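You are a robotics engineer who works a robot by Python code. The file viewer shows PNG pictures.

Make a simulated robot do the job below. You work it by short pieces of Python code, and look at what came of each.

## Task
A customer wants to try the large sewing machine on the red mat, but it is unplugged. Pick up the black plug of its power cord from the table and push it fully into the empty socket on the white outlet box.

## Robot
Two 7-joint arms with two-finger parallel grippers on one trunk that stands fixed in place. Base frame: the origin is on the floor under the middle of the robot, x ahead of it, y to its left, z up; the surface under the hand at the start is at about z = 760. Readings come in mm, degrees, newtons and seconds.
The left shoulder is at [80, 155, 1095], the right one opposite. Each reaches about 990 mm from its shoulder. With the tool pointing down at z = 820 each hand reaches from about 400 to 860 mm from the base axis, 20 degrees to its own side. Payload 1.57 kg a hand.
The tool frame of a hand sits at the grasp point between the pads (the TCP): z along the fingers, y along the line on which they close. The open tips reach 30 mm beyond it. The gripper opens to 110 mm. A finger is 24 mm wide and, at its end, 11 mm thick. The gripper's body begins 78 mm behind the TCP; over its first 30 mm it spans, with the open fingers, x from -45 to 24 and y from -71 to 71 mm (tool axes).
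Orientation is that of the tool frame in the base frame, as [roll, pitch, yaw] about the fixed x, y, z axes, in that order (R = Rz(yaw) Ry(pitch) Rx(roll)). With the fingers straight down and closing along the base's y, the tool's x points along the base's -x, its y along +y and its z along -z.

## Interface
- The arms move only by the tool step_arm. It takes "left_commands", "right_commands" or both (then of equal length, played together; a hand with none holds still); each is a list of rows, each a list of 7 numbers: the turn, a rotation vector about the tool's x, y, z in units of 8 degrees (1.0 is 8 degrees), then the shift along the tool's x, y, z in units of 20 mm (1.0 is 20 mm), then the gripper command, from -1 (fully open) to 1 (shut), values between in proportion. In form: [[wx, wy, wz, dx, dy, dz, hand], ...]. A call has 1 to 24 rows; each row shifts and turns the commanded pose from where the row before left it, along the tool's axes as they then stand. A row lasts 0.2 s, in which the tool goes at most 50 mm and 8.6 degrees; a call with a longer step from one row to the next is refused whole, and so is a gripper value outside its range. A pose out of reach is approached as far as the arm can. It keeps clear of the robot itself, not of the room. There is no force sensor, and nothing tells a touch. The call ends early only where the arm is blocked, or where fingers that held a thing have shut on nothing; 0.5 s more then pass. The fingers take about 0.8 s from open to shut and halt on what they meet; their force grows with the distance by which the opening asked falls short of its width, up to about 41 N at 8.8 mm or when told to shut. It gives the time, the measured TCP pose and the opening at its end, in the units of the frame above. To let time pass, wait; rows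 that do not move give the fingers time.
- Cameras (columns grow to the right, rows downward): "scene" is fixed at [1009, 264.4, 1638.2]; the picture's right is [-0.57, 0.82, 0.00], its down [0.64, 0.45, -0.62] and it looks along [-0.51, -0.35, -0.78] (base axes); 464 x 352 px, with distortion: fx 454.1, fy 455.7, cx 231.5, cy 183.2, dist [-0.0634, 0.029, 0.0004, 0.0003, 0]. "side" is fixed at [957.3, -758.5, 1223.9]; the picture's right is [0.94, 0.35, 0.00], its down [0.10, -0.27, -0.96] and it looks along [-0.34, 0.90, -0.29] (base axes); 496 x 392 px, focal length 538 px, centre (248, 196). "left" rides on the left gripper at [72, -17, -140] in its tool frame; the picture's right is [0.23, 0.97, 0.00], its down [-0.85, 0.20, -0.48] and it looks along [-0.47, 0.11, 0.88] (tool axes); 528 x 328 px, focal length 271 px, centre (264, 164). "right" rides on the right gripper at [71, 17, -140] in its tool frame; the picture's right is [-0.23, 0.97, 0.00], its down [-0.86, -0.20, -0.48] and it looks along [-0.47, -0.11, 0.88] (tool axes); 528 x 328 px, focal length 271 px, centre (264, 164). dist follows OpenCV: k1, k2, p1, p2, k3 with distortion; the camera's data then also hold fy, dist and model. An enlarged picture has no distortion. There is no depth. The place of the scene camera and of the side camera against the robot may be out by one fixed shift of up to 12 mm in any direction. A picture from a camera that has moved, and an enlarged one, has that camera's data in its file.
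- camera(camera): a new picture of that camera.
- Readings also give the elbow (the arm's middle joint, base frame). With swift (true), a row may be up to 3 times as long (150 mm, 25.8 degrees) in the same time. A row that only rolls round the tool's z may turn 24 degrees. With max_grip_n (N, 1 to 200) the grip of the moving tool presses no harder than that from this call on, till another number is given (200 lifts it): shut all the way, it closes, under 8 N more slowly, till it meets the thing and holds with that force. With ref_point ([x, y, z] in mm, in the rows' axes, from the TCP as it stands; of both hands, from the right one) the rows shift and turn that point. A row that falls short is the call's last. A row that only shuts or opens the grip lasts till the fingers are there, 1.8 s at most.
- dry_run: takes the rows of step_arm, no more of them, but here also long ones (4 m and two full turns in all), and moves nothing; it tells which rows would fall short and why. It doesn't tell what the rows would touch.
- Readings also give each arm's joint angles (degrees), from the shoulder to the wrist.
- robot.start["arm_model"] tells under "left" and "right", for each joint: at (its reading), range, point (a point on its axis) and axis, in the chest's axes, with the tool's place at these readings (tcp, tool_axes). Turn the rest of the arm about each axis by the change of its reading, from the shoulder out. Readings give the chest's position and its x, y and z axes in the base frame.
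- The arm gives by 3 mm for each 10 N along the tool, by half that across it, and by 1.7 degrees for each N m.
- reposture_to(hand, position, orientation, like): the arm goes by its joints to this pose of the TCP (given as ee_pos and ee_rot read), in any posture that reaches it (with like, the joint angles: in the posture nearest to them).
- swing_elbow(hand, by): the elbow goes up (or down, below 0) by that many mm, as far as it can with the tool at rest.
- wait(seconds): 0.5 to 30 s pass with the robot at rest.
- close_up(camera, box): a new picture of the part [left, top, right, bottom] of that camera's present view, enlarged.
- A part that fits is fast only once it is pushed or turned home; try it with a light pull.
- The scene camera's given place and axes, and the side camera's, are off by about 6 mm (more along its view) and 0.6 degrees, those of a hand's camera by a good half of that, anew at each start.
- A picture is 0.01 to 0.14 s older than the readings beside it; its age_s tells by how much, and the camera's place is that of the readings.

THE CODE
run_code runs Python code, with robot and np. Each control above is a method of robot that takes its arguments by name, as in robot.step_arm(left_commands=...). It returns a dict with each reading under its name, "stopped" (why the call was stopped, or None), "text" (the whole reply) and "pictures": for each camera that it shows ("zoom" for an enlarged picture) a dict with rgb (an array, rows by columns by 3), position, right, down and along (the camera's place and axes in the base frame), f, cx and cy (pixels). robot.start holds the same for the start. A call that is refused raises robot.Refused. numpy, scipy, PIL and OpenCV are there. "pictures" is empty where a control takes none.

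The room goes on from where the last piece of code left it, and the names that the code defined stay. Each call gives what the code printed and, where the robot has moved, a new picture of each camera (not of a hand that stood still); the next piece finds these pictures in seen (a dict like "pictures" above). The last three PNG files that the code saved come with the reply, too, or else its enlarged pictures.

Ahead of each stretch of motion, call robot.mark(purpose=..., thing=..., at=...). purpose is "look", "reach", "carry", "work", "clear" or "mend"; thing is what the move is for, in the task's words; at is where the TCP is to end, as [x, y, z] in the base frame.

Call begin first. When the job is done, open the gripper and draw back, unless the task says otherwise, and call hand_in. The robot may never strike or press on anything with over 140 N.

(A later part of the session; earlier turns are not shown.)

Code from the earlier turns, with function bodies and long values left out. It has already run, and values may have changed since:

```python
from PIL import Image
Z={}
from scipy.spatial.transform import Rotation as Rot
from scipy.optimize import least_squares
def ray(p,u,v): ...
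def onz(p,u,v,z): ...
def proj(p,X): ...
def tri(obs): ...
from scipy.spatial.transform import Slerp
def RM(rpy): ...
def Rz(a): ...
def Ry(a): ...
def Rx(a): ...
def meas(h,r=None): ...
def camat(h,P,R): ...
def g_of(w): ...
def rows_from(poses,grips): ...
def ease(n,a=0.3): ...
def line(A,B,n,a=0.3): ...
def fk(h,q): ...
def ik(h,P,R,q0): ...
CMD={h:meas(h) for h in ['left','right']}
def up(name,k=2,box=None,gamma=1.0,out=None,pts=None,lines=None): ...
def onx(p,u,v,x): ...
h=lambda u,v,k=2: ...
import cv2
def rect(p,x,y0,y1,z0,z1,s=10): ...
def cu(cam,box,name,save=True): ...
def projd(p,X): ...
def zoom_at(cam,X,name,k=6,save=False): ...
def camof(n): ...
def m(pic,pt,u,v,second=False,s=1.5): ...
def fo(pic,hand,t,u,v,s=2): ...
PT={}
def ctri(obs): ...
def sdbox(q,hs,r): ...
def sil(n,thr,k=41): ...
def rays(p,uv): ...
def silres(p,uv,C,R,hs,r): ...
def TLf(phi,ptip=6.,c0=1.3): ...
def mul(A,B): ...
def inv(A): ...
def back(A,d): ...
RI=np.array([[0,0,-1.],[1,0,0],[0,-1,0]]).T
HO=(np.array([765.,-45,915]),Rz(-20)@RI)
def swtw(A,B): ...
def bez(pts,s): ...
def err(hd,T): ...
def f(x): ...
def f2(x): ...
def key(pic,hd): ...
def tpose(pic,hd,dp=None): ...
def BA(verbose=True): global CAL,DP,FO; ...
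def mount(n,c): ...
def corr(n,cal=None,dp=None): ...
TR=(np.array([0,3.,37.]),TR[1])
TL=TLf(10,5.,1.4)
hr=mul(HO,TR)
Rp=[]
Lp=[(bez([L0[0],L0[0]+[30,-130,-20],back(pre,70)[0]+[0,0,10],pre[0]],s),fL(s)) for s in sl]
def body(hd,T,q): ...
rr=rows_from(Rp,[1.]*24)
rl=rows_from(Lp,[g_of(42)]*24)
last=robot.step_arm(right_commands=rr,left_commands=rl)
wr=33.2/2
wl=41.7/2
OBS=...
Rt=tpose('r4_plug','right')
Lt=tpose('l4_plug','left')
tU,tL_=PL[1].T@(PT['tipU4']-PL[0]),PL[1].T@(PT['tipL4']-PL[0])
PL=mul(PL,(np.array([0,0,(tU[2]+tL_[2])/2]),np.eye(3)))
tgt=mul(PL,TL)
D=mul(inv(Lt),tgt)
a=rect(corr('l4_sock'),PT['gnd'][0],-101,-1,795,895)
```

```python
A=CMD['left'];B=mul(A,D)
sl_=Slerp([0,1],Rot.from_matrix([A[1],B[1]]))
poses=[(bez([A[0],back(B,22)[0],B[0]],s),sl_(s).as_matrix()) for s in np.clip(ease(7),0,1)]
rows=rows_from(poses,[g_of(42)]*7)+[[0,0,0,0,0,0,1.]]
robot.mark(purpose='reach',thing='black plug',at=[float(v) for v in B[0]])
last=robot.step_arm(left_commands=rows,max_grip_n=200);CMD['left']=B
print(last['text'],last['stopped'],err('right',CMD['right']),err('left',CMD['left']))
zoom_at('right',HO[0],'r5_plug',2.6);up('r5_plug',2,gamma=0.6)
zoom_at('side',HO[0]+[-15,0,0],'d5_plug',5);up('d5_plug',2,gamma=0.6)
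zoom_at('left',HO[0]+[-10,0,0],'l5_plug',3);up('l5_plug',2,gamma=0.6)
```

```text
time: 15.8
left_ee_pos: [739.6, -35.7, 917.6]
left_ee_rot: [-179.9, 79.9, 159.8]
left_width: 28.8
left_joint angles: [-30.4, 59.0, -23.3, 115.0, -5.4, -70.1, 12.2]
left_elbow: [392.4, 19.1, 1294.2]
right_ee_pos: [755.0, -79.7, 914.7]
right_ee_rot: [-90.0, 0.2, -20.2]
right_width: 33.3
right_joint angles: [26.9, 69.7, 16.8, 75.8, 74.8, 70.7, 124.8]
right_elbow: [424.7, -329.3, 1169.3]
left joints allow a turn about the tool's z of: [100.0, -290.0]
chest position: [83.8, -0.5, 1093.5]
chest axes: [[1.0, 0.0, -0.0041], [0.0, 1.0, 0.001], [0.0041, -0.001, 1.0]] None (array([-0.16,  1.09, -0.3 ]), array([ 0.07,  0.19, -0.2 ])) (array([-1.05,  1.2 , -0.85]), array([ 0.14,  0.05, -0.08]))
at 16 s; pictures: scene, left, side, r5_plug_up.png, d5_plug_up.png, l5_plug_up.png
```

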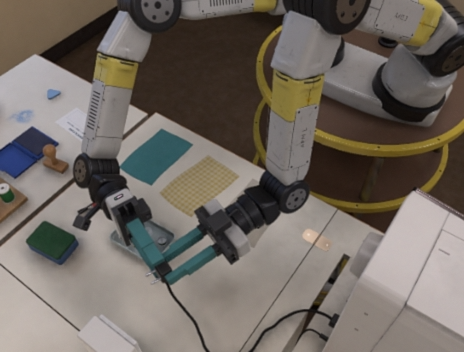

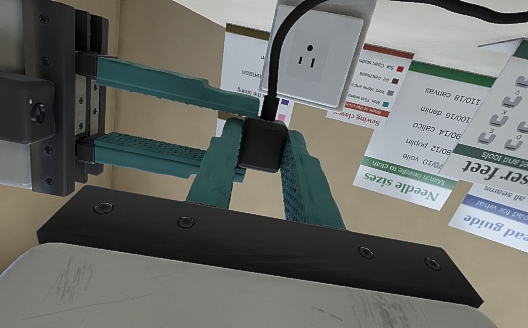

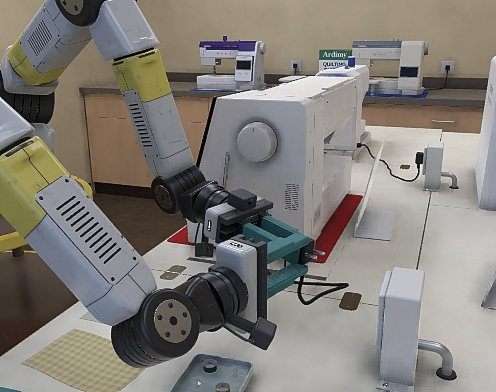

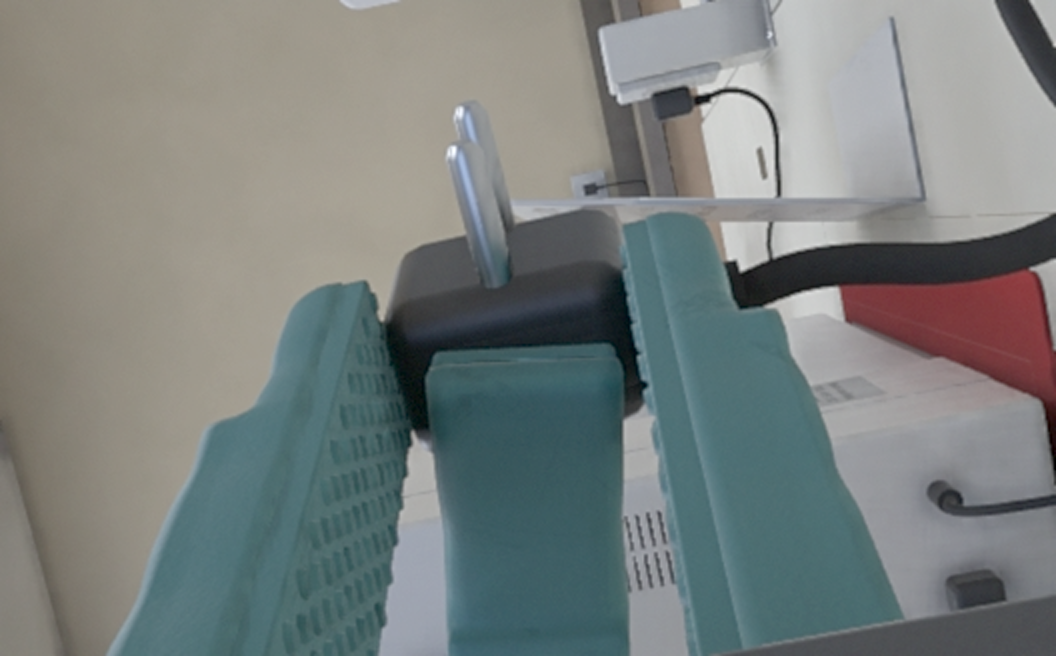

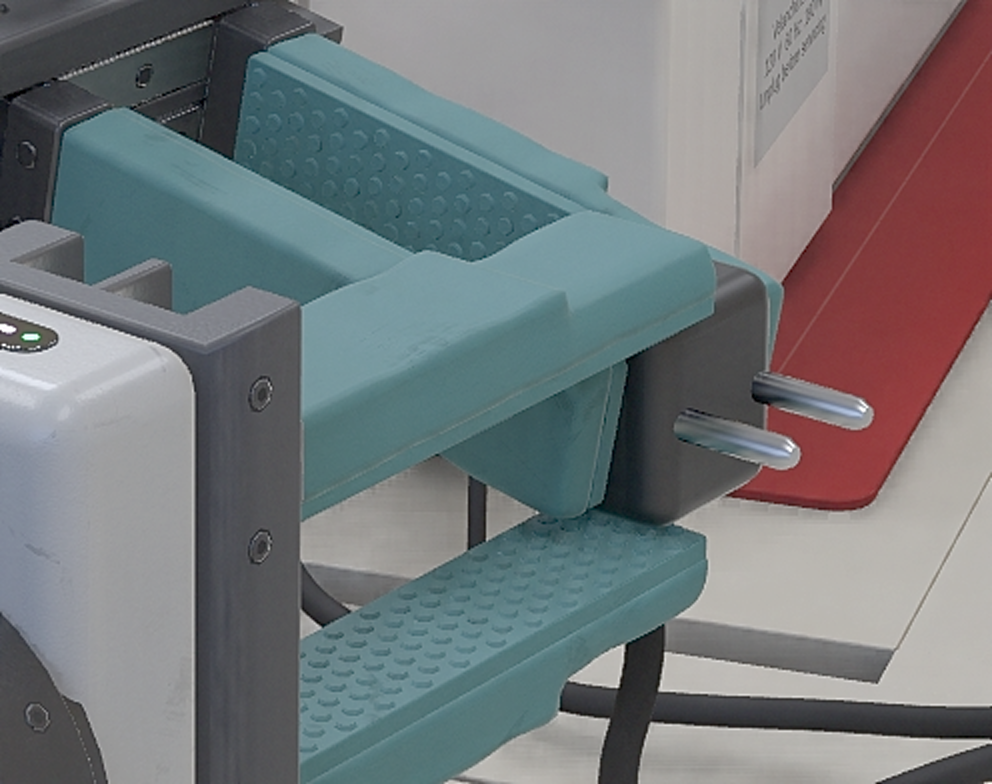

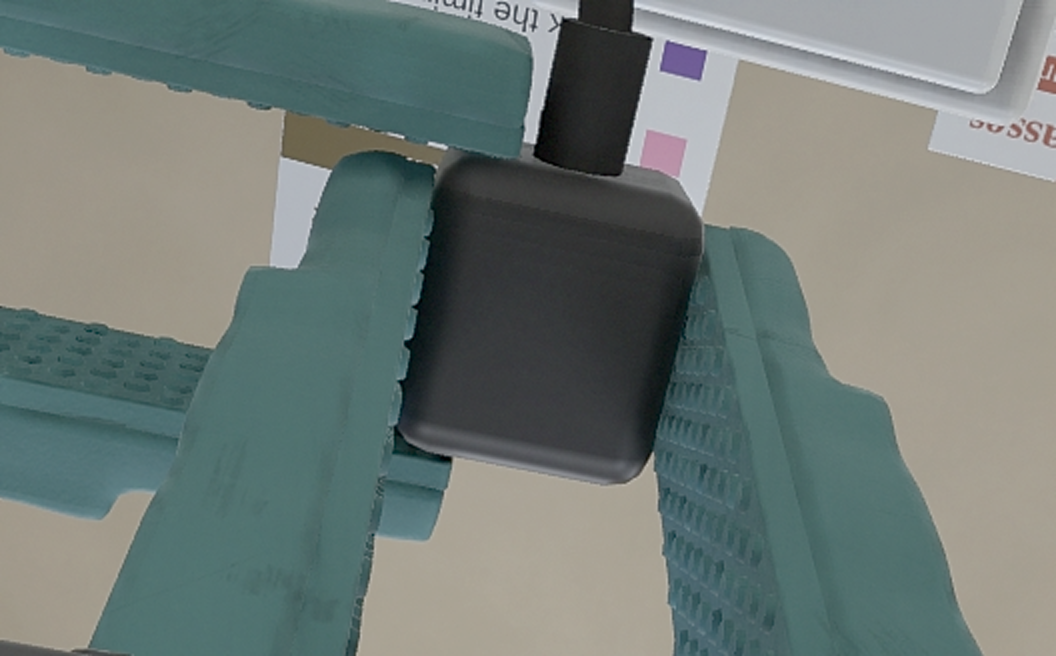

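```python
A=CMD['right'];B=(np.array([770.,-195,925]),Rz(-16)@A[1])
sl_=Slerp([0,1],Rot.from_matrix([A[1],B[1]]))
Rp=[(bez([A[0],back(A,60)[0],B[0]],s),sl_(s**1.3).as_matrix()) for s in np.clip(ease(7),0,1)]
rr=[[0,0,0,0,0,0,g_of(52)]]+rows_from(Rp,[g_of(52)]*7)
SOCK=np.array([878.8,-50.6,845.0])
A2=CMD['left'];B2=mul((SOCK+[-30.5-11,0,-0.3],RI),TL)
sl2=Slerp([0,1],Rot.from_matrix([A2[1],B2[1]]))
Lp=[(bez([A2[0],B2[0]+[-45,0,0],B2[0]],s),sl2(1-(1-s)**1.4).as_matrix()) for s in np.clip(ease(10),0,1)]
rl=rows_from(Lp,[1.]*10)
print(robot.dry_run(right_commands=rr)['text'],robot.dry_run(left_commands=rl)['text'])
robot.mark(purpose='clear',thing='black plug',at=[float(v) for v in B[0]])
last=robot.step_arm(right_commands=rr);CMD['right']=B
print(last['stopped'],last['left_width'],err('right',B))
if not last['stopped']:
    robot.mark(purpose='carry',thing='black plug',at=[float(v) for v in B2[0]])
    last=robot.step_arm(left_commands=rl);CMD['left']=B2
print(last['text'],last['stopped'],err('right',CMD['right']),err('left',CMD['left']))
X=SOCK+[-20,0,0]
zoom_at('right',X,'r6',4);up('r6',2,gamma=0.8)
zoom_at('side',X+[8,0,0],'d6',6);up('d6',2,gamma=0.8)
zoom_at('scene',X,'s6',6);up('s6',2,gamma=0.8)
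```

```text
every row is in reach every row is in reach
None 28.8 (array([ 0.5, -1. ,  1.6]), array([0.4 , 0.21, 0.2 ]))
time: 20.6
left_ee_pos: [811.4, -51.4, 848.2]
left_ee_rot: [179.9, 79.7, 179.7]
left_width: 28.8
left_joint angles: [-33.7, 73.2, -19.6, 93.0, 28.3, -58.1, 0.6]
left_elbow: [408.8, -31.9, 1204.7]
right_ee_pos: [770.6, -195.6, 926.6]
right_ee_rot: [-89.8, 0.4, -35.8]
right_width: 51.8
right_joint angles: [36.2, 65.8, 17.2, 80.3, 82.6, 67.2, 120.5]
right_elbow: [386.2, -384.1, 1188.8]
left joints allow a turn about the tool's z of: [260.0, -270.0]
chest position: [83.7, -1.0, 1093.6]
chest axes: [[1.0, 0.0, -0.004], [0.0, 1.0, 0.0014], [0.004, -0.0014, 1.0]] None (array([ 0.6, -0.6,  1.6]), array([0.4 , 0.21, 0.2 ])) (array([-1.36, -0.8 , -0.31]), array([ 0.02,  0.3 , -0.2 ]))
at 21 s; pictures: scene, right, left, side, r6_up.png, d6_up.png, s6_up.png
```

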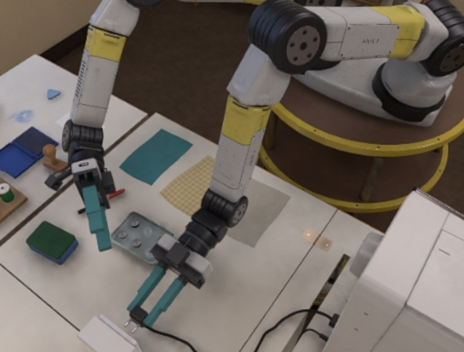

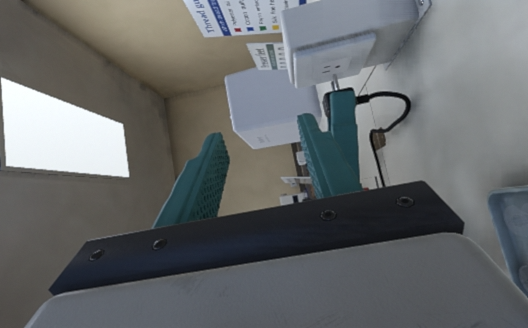

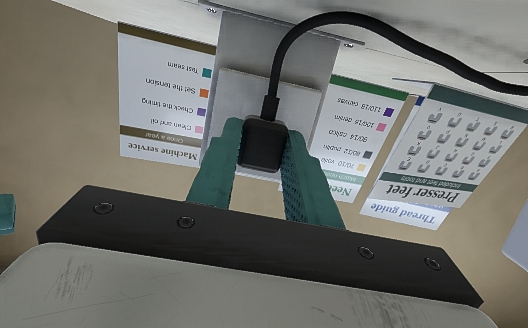

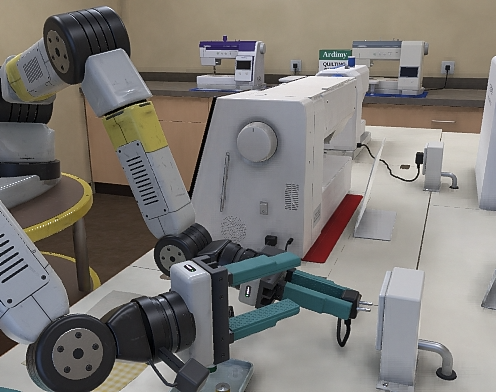

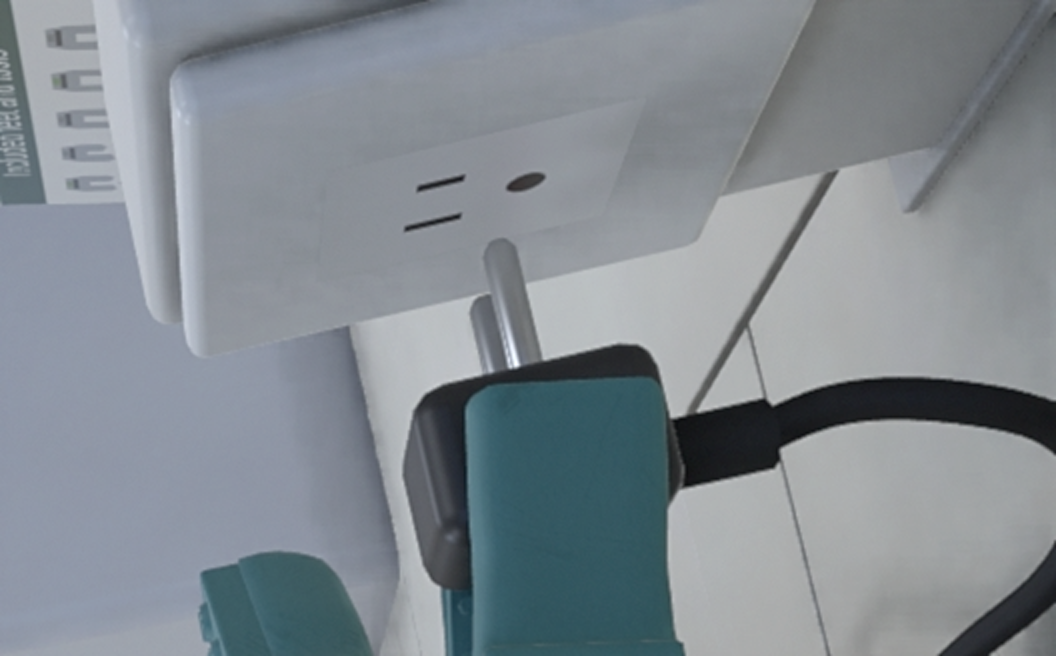

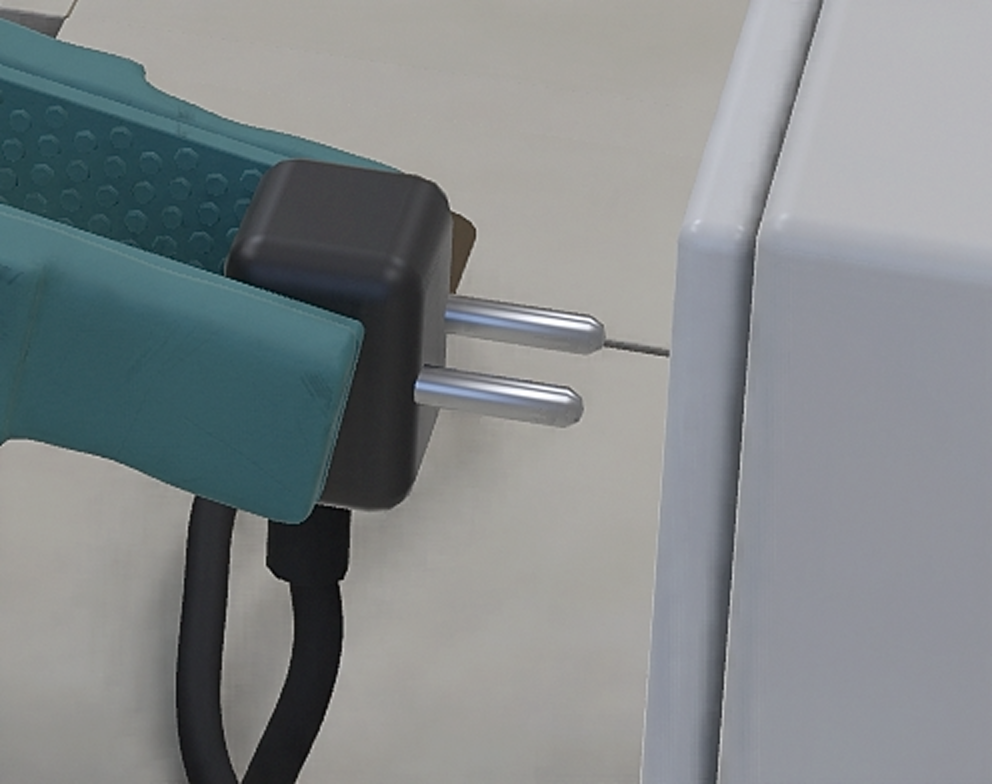

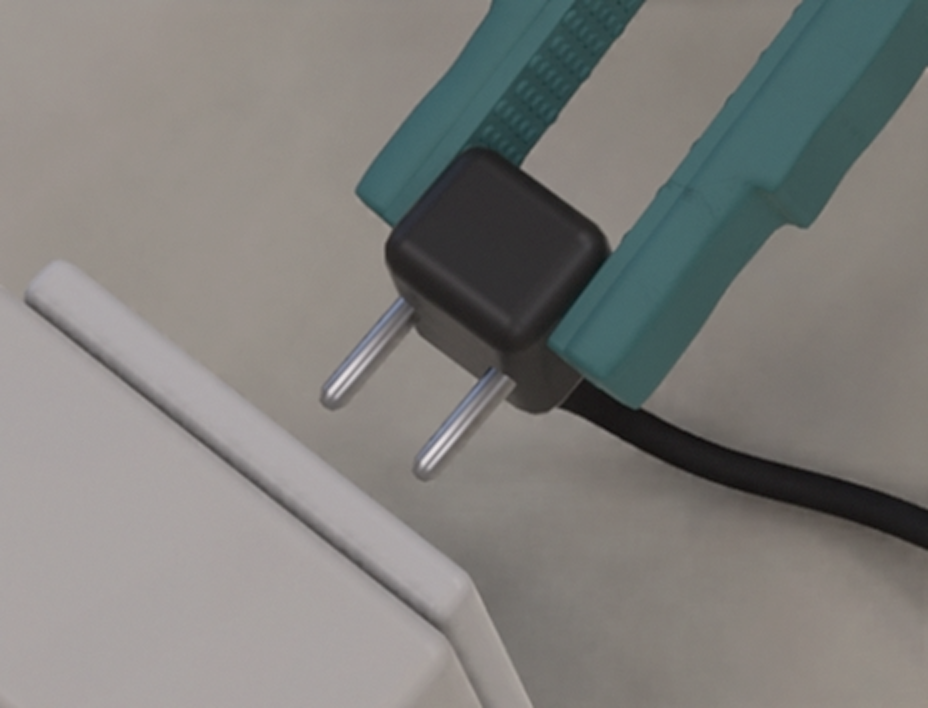

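```python
OBS+=[('r6','slotR',*h(441,183.5),.7),('r6','slotL',*h(433,222.5),.7),('r6','gnd',*h(525.5,182),.7),('r6','br',*h(645,97),2),('r6','bl',*h(602,218),2),
 ('r6','tipU6',*h(498,241),1),('r6','tipL6',*h(484,298),1.5),('d6','tipU6',*h(582,408),1),('d6','tipL6',*h(603,335),1),
 ('s6','tipU6',*h(327,403),1),('s6','tipL6',*h(420,474),1)]
fo('d6','left',(-12,-14.4,30),365,323,3);fo('s6','left',(-12,14.4,30),547,345,3)
BA(False)
def sockc():
    m_=(PT['slotL']+PT['slotR'])/2;return np.array([(2*m_[0]+PT['gnd'][0])/3,(2*m_[1]+PT['gnd'][1])/3,m_[2]-5.0])
SOCK=sockc();print(SOCK,PT['tipU6']-SOCK,PT['tipL6']-SOCK)
for n in ['tl','tr','bl','br','slotL','slotR','gnd']: print(n,PT[n]-SOCK)
cu('left',[170,55,355,180],'l6',False);up('l6',2,gamma=0.7)
cu('left',[190,0,375,115],'l6b',False);up('l6b',2,gamma=0.7)
cu('right',[270,10,410,100],'r6b',False);up('r6b',2,gamma=0.9)
```

```text
rms 0.31740570711494454
[879.08 -50.73 845.39] [-11.86 -10.08   0.  ] [-12.06   8.95  -0.05]
tl [ 0.14 18.35 21.73]
tr [  0.1  -18.29  21.66]
bl [ -0.04  18.64 -21.76]
br [ -0.42 -18.37 -21.65]
slotL [0.07 6.31 5.  ]
slotR [-0.03 -6.37  5.  ]
gnd [-0.03  0.05 -7.88]
at 21 s; pictures: l6_up.png, l6b_up.png, r6b_up.png
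```

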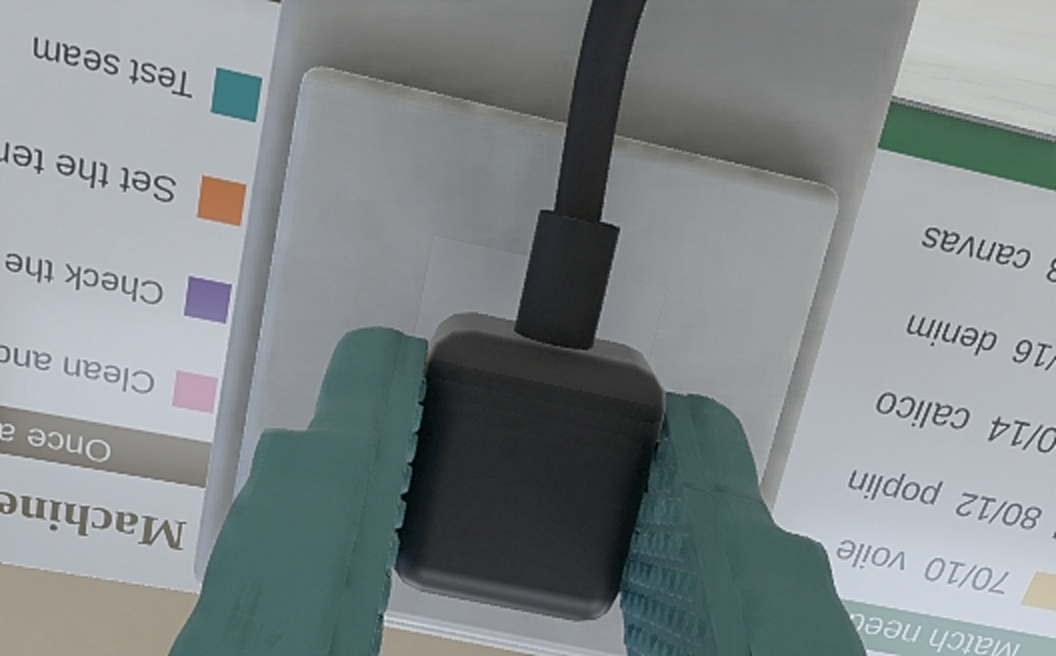

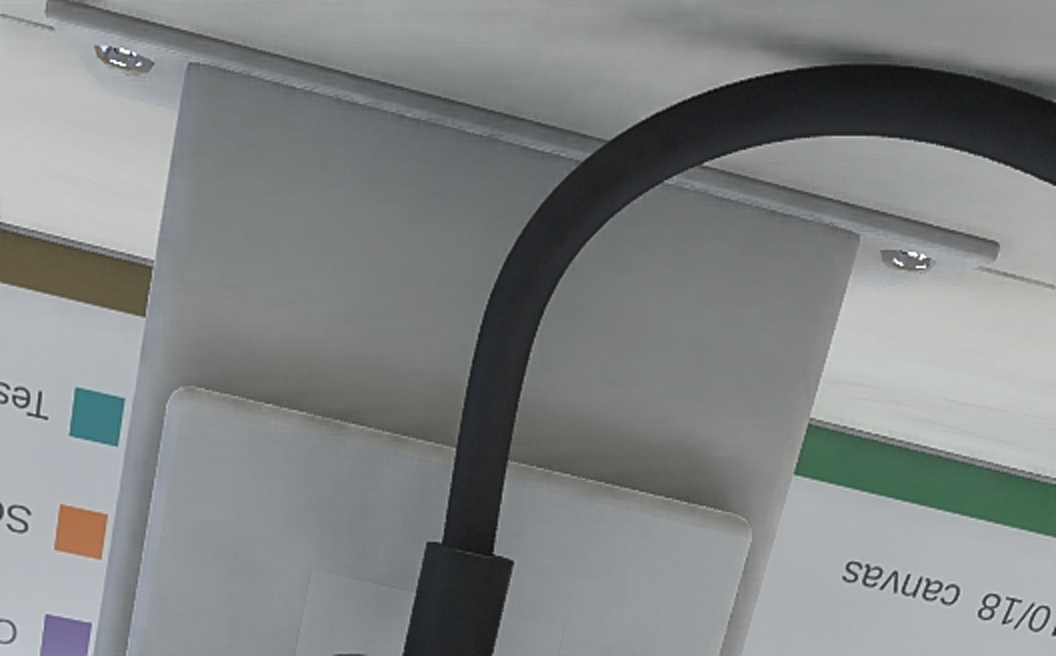

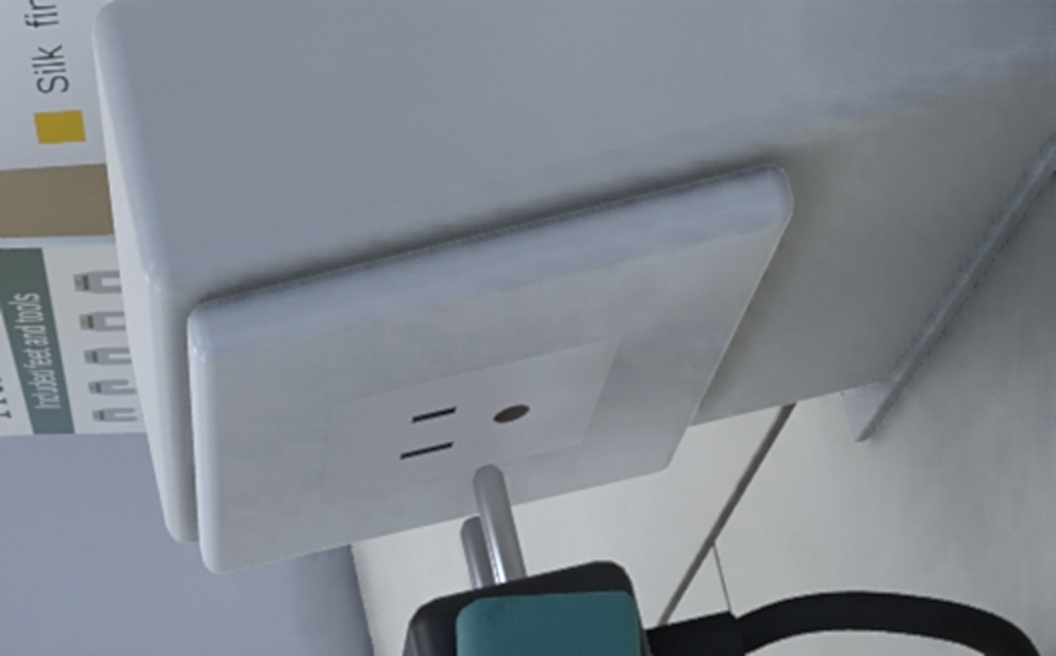

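```python
PS={'l6':[(296,100),(278,230),(252,420),(340,69),(450,96),(545,118),(640,141),(800,177),(834,220),(805,345),(772,480)],
 'r6b':[(188,340),(193,450),(200,545),(240,568),(400,531),(640,476),(690,427),(735,333),(785,232),(230,294),(740,172)],
 's6':[(90,277),(250,402),(440,550),(480,598),(520,684),(38,276)],
 'd6':[(678,260),(662,480),(644,760),(700,155),(740,30)]}
PS={n:np.array([h(*q) for q in v]) for n,v in PS.items()}
def fp(x): return np.concatenate([silres(corr(n),uv,SOCK+[4.5,0,0]+x[:3],Rz(x[3]),np.array([4.5,x[4],x[5]]),x[6]) for n,uv in PS.items()]+[[(x[6]-2)*.2]])
def silres(p,uv,C,R,hs,r):
    o,d=rays(p,uv);t0=(C-o)@d.T
    t=t0[:,None]+np.linspace(-65,65,521)
    q=(o+d[:,None]*t[...,None]-C)@R
    return sdbox(q,hs,r).min(1)
s=least_squares(fp,[0,0,0,0,41.5,41.5,2]);print('plate',s.x)
i=0
for n,uv in PS.items(): print(n,s.fun[i:i+len(uv)]);i+=len(uv)
# pin directions
mid=(PT['tipU6']+PT['tipL6'])/2
for nm,ob in [('tipU6',[('d6',*h(440,388)),('s6',*h(400,316)),('r6',*h(522,360))]),('tipL6',[('d6',*h(465,316)),('s6',*h(495,385))])]:
    N=[]
    for n,u,v in ob:
        t=[o for o in OBS if o[0]==n and isinstance(o[1],str) and o[1]==nm][0]
        nn=np.cross(ray(corr(n),u,v)[1],ray(corr(n),t[2],t[3])[1]);N.append(nn/np.linalg.norm(nn))
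    d=np.linalg.svd(np.array(N))[2][-1];d*=np.sign(d[0]);print(nm,'yaw,pitch',np.degrees(d[1:]))
# relief end and plug back in the left camera
print('relief end',onx(corr('l6'),*h(579,218),mid[0]-32.4)-SOCK, 'relief root',onx(corr('l6'),*h(554,337),mid[0]-32.4)-SOCK)
print('insert',onx(corr('l6'),*h(434,236),SOCK[0])-SOCK,onx(corr('l6'),*h(667,287),SOCK[0])-SOCK)
print('tip in tool',mul(inv(meas('left')),(mid,np.eye(3)))[0])
```

```text
plate [ 0.9   0.61 -0.35 -0.35 42.01 42.05  2.89]
l6 [ 0.52  0.07 -0.67  0.05 -0.12 -0.09 -0.19  0.02 -0.8   0.13  0.93]
r6b [-0.23  0.05 -0.07 -0.16  0.01  0.34  0.23  0.06  0.12  0.24 -0.68]
s6 [-0.29 -0.1   0.16 -0.34 -0.46  0.37]
d6 [-0.16 -0.1  -0.28  0.31  0.27]
tipU6 yaw,pitch [ 1.31 -0.71]
tipL6 yaw,pitch [0.74 1.08]
relief end [-44.36  -0.93 -32.38] relief root [-44.36  -0.7  -17.74]
insert [  0.   -18.04 -22.14] [  0.    18.4  -22.29]
tip in tool [-7.18  0.3  55.33]
at 21 s; pictures: none, as the robot has not moved
```

```python
A=CMD['left'];B=(A[0]+[17.5,0.9,-0.2],A[1])
Lp=[(bez([A[0],B[0]+[-13,0,0],B[0]+[-6,0,0],B[0]],s),A[1]) for s in np.clip(ease(7),0,1)]
robot.mark(purpose='work',thing='black plug into the socket',at=[float(v) for v in A[0]+[31,0.9,-0.2]])
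last=robot.step_arm(left_commands=rows_from(Lp,[1.]*7));CMD['left']=B
print(last['text'],last['stopped'],err('left',CMD['left']))
def look(i):
    zoom_at('right',X,'r%d'%i,4);up('r%d'%i,2,gamma=0.8)
    zoom_at('side',X+[8,0,0],'d%d'%i,6);up('d%d'%i,2,gamma=0.8)
    zoom_at('scene',X,'s%d'%i,6)
    cu('left',[170,55,355,180],'l%d'%i,False);up('l%d'%i,2,gamma=0.7)
look(7)
```

```text
time: 22.2
left_ee_pos: [829.2, -49.2, 848.1]
left_ee_rot: [179.3, 79.8, 179.0]
left_width: 28.8
left_joint angles: [-32.6, 74.1, -19.9, 89.5, 27.6, -56.0, -0.1]
left_elbow: [412.9, -24.6, 1196.3]
right_ee_pos: [770.5, -195.8, 926.6]
right_ee_rot: [-89.8, 0.4, -35.8]
right_width: 51.8
right_joint angles: [36.2, 65.8, 17.2, 80.3, 82.6, 67.2, 120.5]
right_elbow: [386.2, -384.1, 1188.8]
left joints allow a turn about the tool's z of: [260.0, -270.0]
chest position: [84.4, -2.9, 1094.3]
chest axes: [[1.0, -0.0001, -0.0039], [0.0001, 1.0, 0.0015], [0.0039, -0.0015, 1.0]] None (array([-1.06,  0.5 , -0.21]), array([ 0.12,  0.2 , -0.31]))
at 22 s; pictures: scene, left, side, r7_up.png, d7_up.png, l7_up.png
```

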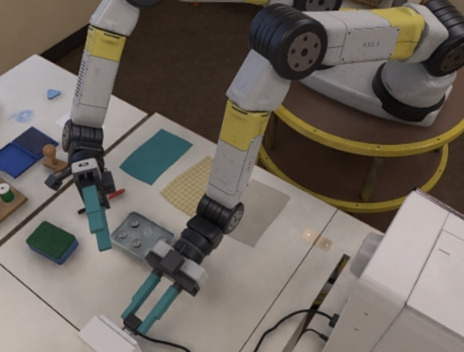

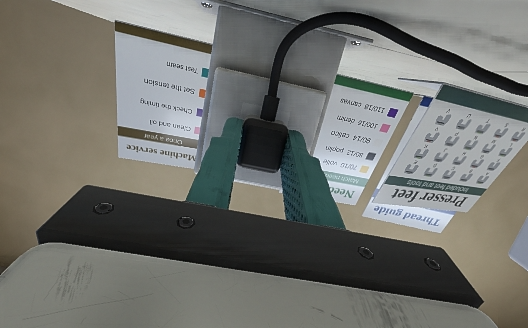

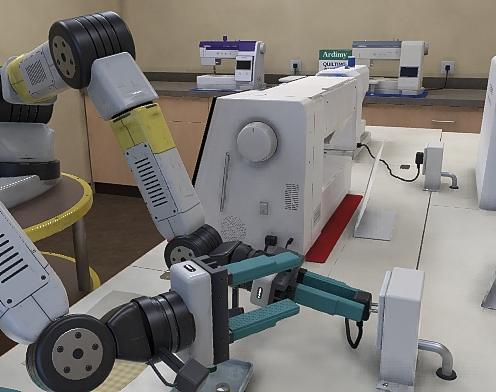

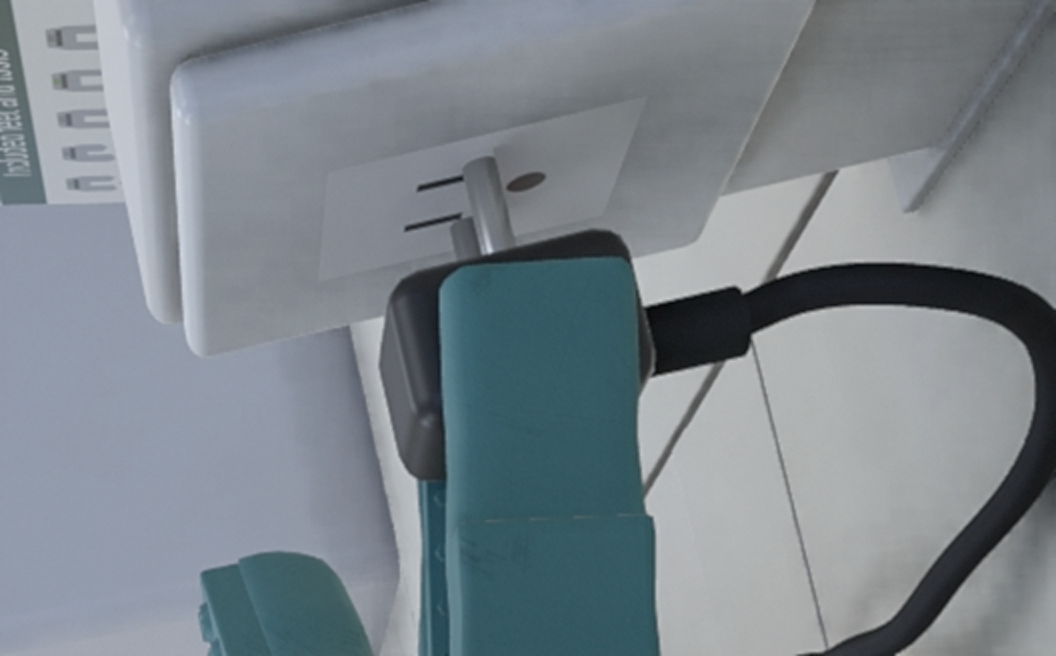

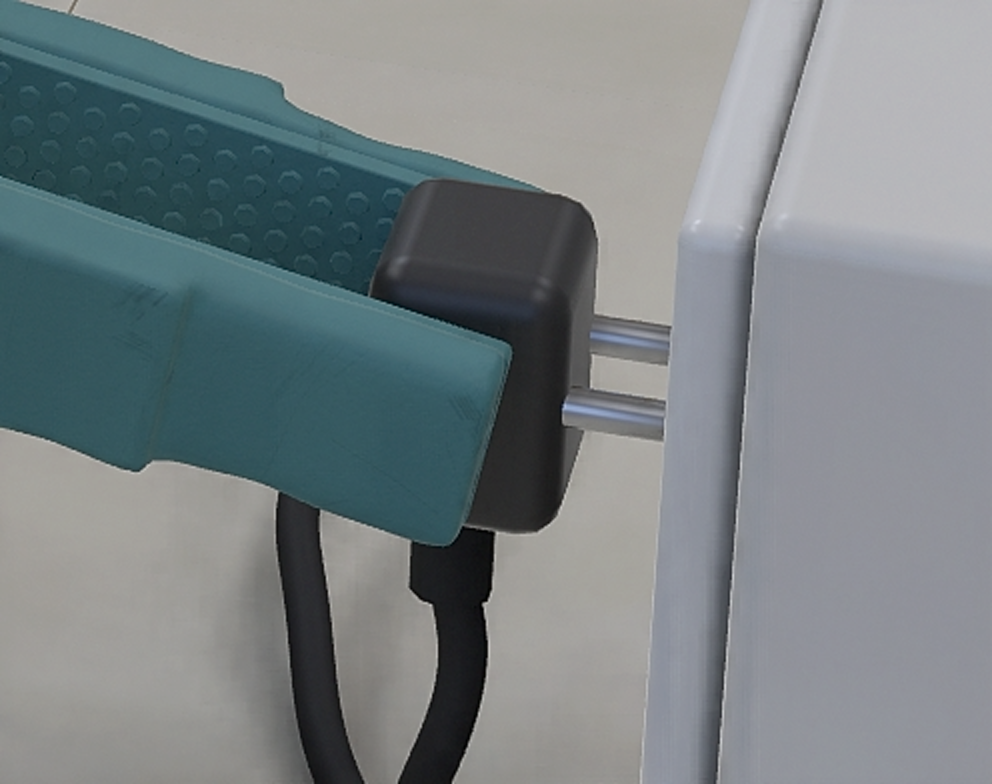

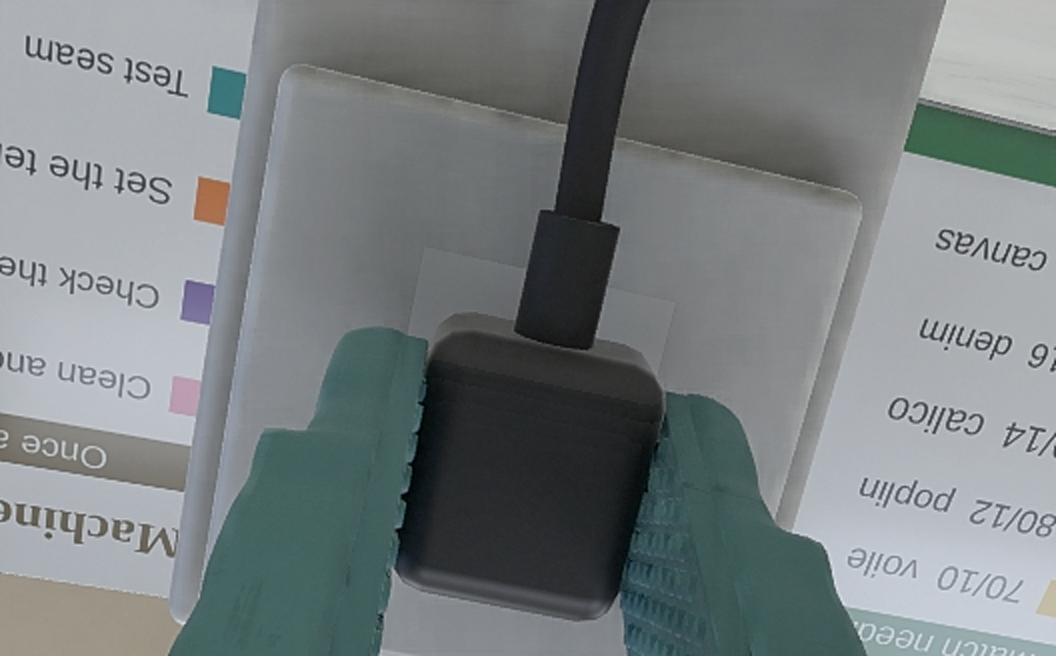

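```python
A=CMD['left'];B=(A[0]+[22.5,0,-0.6],A[1])
Lp=[(bez([A[0],A[0]+[12,0,0],B[0]],s),A[1]) for s in np.clip(ease(8),0,1)]
robot.mark(purpose='work',thing='black plug into the socket',at=[843,-49.5,848])
last=robot.step_arm(left_commands=rows_from(Lp,[1.]*8));CMD['left']=B
print(last['text'],last['stopped'],err('left',CMD['left']))
look(8)
```

```text
time: 24.0
left_ee_pos: [843.1, -49.9, 847.8]
left_ee_rot: [179.1, 79.7, 178.7]
left_width: 28.7
left_joint angles: [-31.6, 75.1, -20.0, 86.0, 27.5, -53.7, -0.9]
left_elbow: [418.0, -20.9, 1190.0]
right_ee_pos: [770.3, -195.7, 926.8]
right_ee_rot: [-89.8, 0.4, -35.8]
right_width: 51.8
right_joint angles: [36.1, 66.0, 17.1, 79.9, 82.5, 67.2, 120.8]
right_elbow: [388.7, -379.7, 1184.4]
left joints allow a turn about the tool's z of: [260.0, -270.0]
chest position: [82.1, -1.9, 1094.6]
chest axes: [[1.0, 0.0, -0.0023], [0.0, 1.0, 0.0015], [0.0023, -0.0015, 1.0]] None (array([-9.66, -0.2 ,  0.09]), array([ 0.16,  0.3 , -0.41]))
at 24 s; pictures: scene, left, side, r8_up.png, d8_up.png, l8_up.png
```

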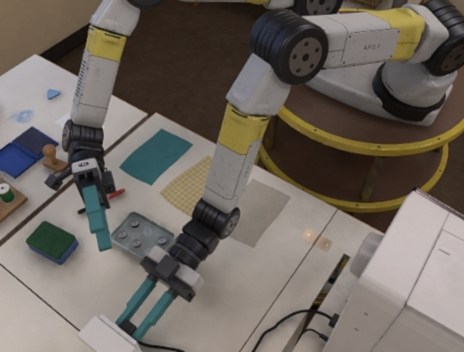

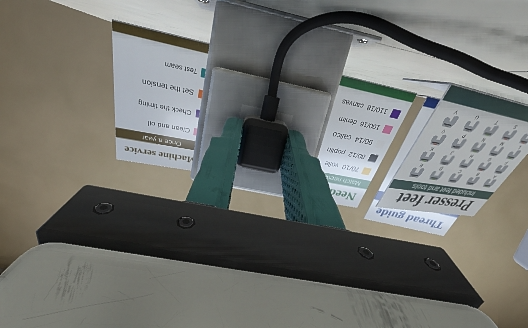

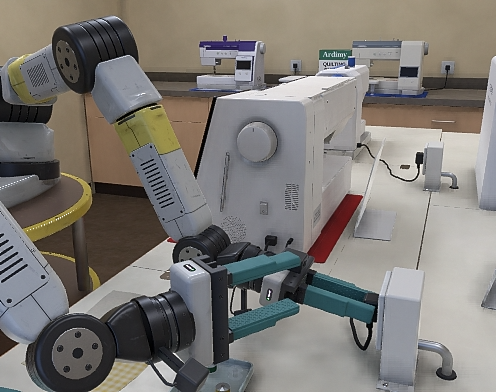

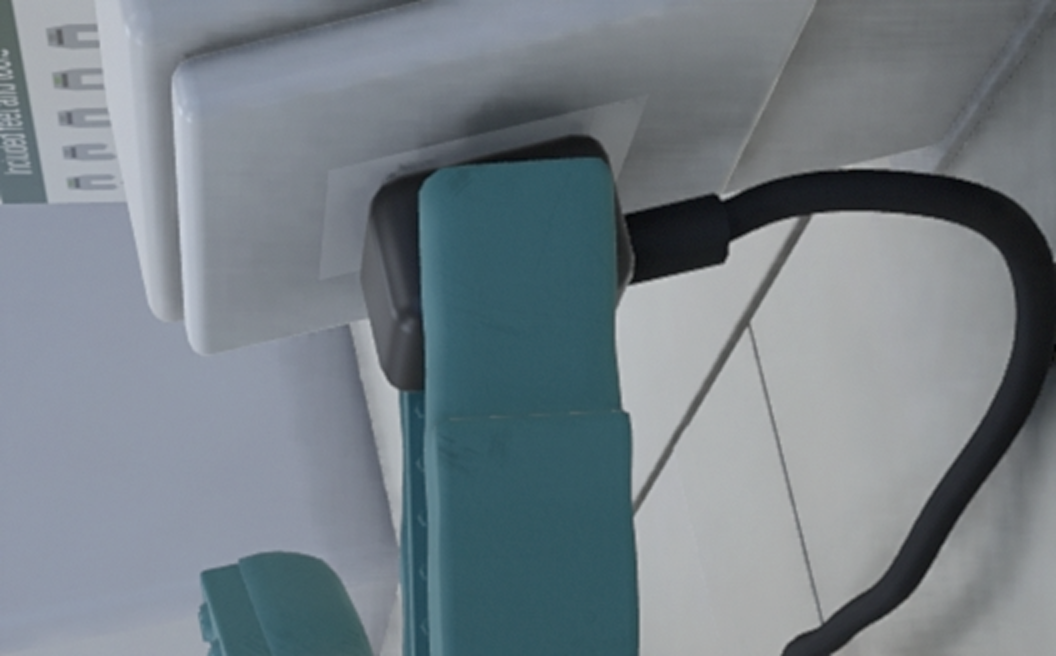

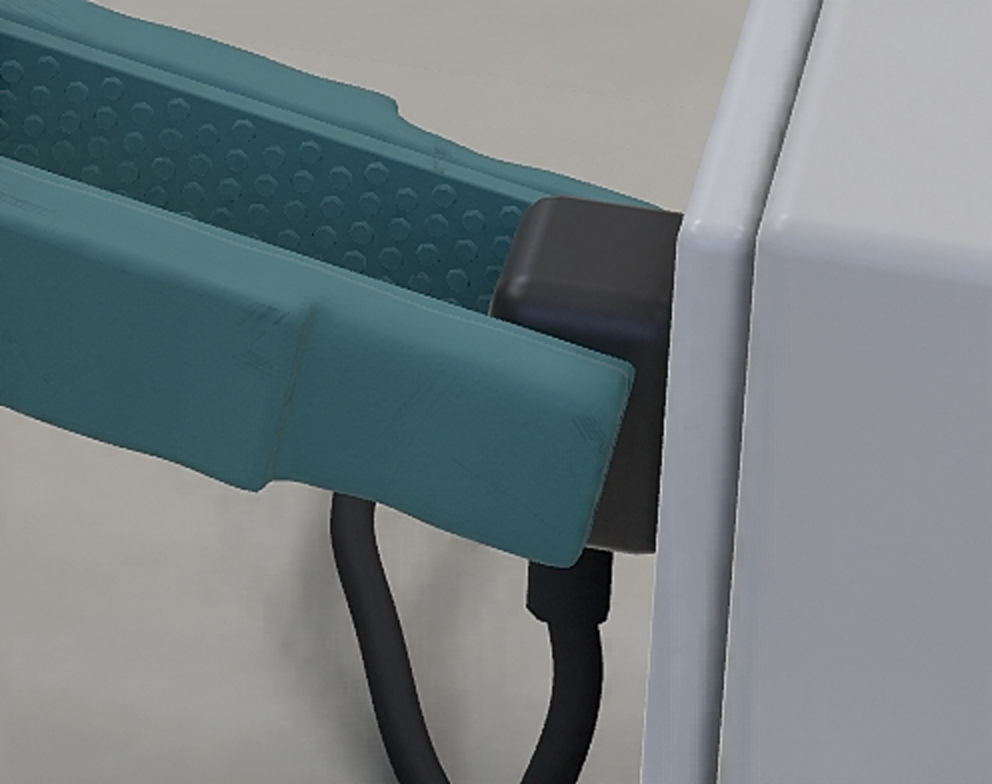

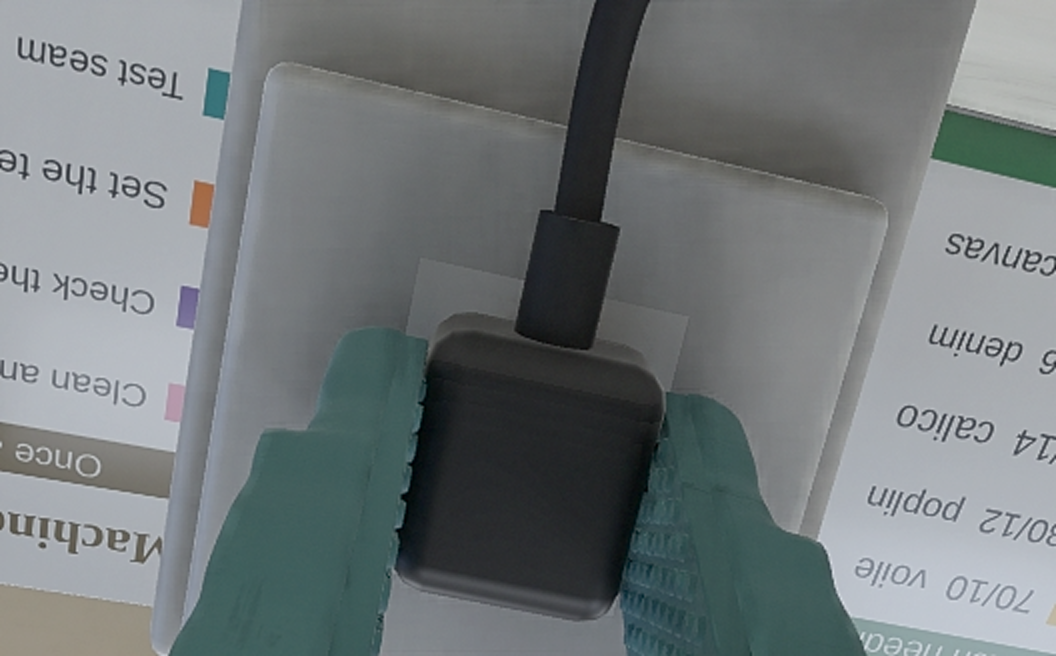

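```python
A=CMD['left'];B=(A[0]+[-10.6,0,0.6],A[1])
robot.mark(purpose='work',thing='black plug, light pull to check it holds',at=[842,-49.8,848])
last=robot.step_arm(left_commands=rows_from(line(A,B,5),[1.]*5));CMD['left']=B
print(last['text'],last['stopped'],err('left',CMD['left']))
look(9)
def shift(a,b,box):
    g=lambda n:cv2.cvtColor(cv2.resize(Z[n]['rgb'],None,fx=4,fy=4,interpolation=cv2.INTER_CUBIC),cv2.COLOR_RGB2GRAY)
    l,t,r,bt=[4*v for v in box];res=cv2.matchTemplate(g(b),g(a)[t:bt,l:r],cv2.TM_CCOEFF_NORMED)
    _,mx,_,loc=cv2.minMaxLoc(res);return (np.array(loc)-[l,t])/4/4.2,mx
print('plug shift mm',shift('d8','d9',[255,290,315,320]))
```

```text
time: 25.2
left_ee_pos: [843.1, -49.8, 847.8]
left_ee_rot: [179.0, 79.6, 178.5]
left_width: 28.7
left_joint angles: [-31.7, 74.8, -20.0, 86.7, 27.3, -54.0, -0.7]
left_elbow: [416.2, -24.9, 1194.3]
right_ee_pos: [770.9, -195.7, 926.3]
right_ee_rot: [-89.8, 0.4, -35.8]
right_width: 51.8
right_joint angles: [36.2, 65.8, 17.2, 80.4, 82.6, 67.2, 120.5]
right_elbow: [387.8, -383.2, 1187.2]
left joints allow a turn about the tool's z of: [260.0, -270.0]
chest position: [84.7, -2.6, 1094.8]
chest axes: [[1.0, 0.0, -0.0043], [0.0, 1.0, 0.0016], [0.0043, -0.0016, 1.0]] None (array([ 0.94, -0.1 , -0.51]), array([ 0.18,  0.4 , -0.52]))
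plug shift mm (array([ 0.  , -0.06]), 0.9975093007087708)
at 25 s; pictures: scene, side, r9_up.png, d9_up.png, l9_up.png
```

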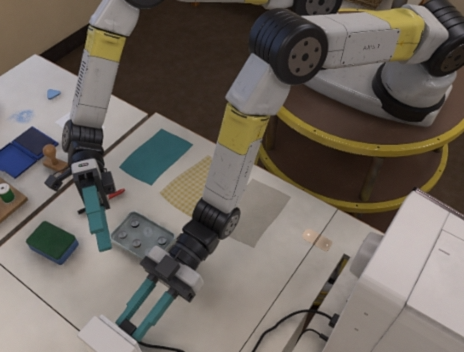

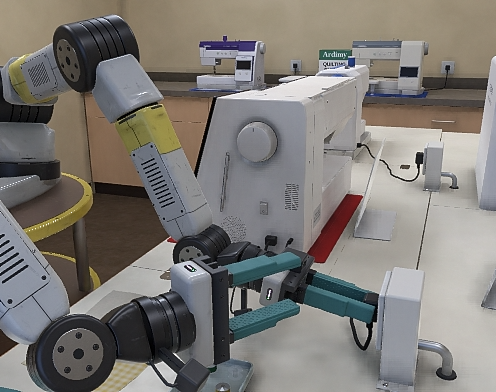

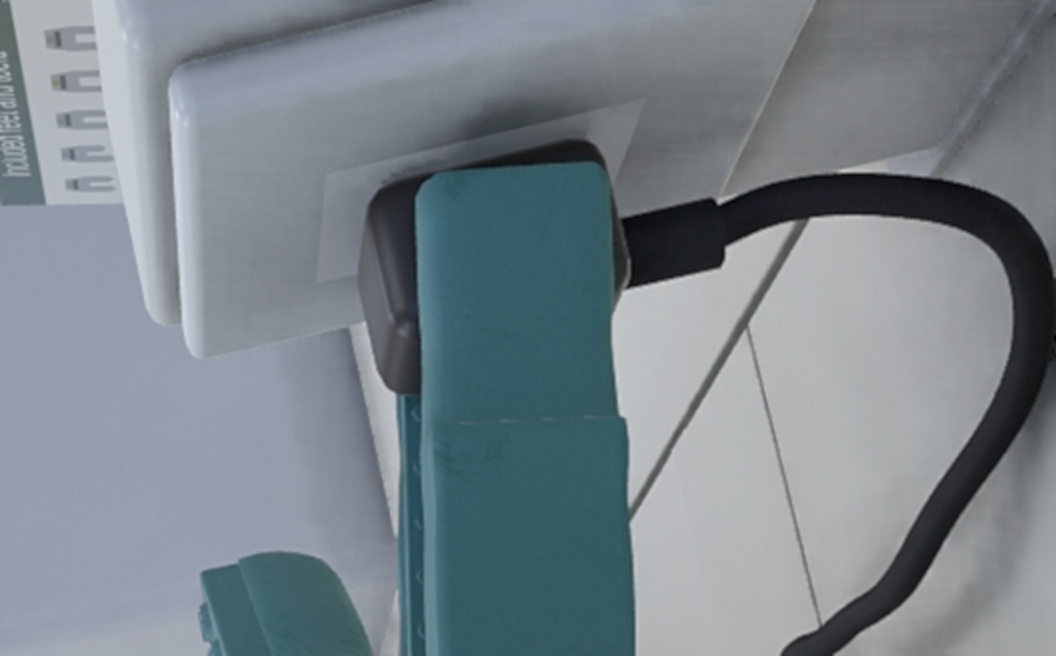

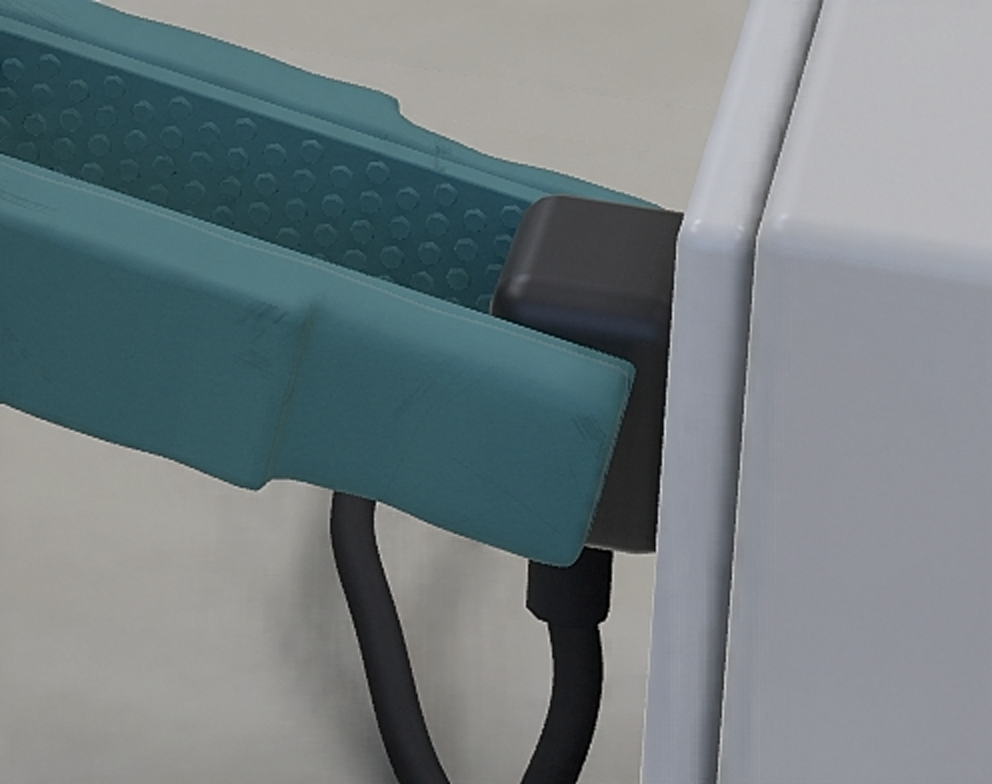

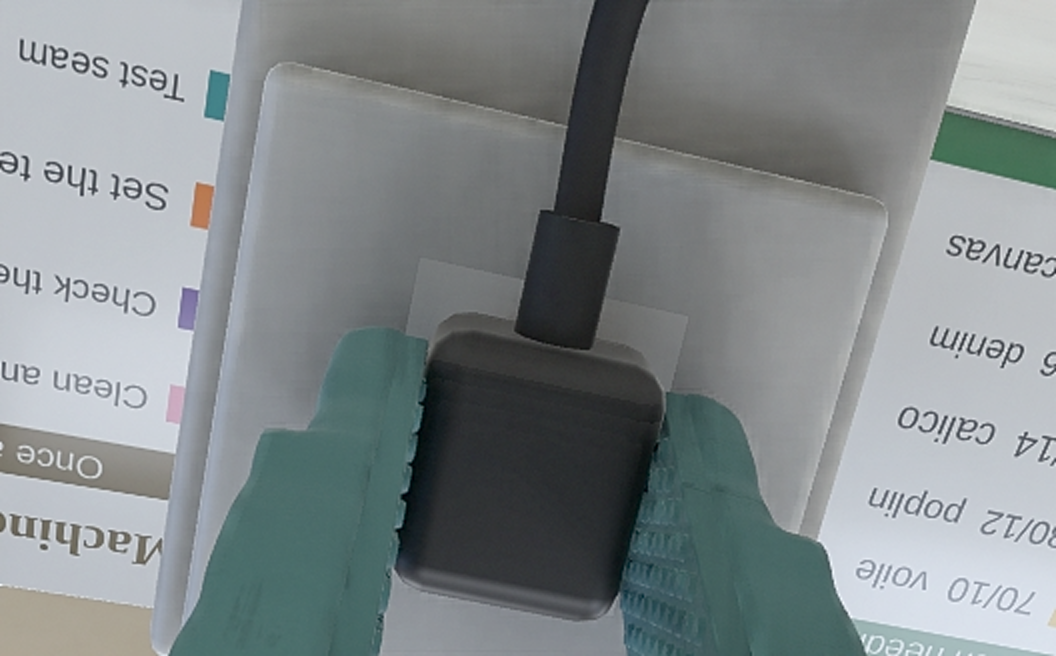

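```python
a=ctri([('r6',*h(773,433)),('d6',*h(307,573)),('l6',*h(579,218))]);b=ctri([('r8',*h(723,227)),('d8',*h(568,613)),('l8',*h(579,218))])
print(a,b,b[0]-a[0])
print('tip depth',mid[0]+b[0][0]-a[0][0]-SOCK[0])
def ony(p,u,v,y):
    o,d=ray(p,u,v); return o+d*(y-o[1])/d[1]
y=PT['tipU6'][1]
print('pin length',ony(corr('d6'),*h(582,408),y)-ony(corr('d6'),*h(418,384),y))
```

```text
(array([834.51, -51.84, 812.84]), array([0.46, 0.67, 0.23])) (array([866.26, -50.47, 812.39]), array([0.46, 0.34, 0.21])) [31.75  1.37 -0.45]
tip depth 19.790753641419087
pin length [19.29  0.    0.39]
at 25 s; pictures: none, as the robot has not moved
```

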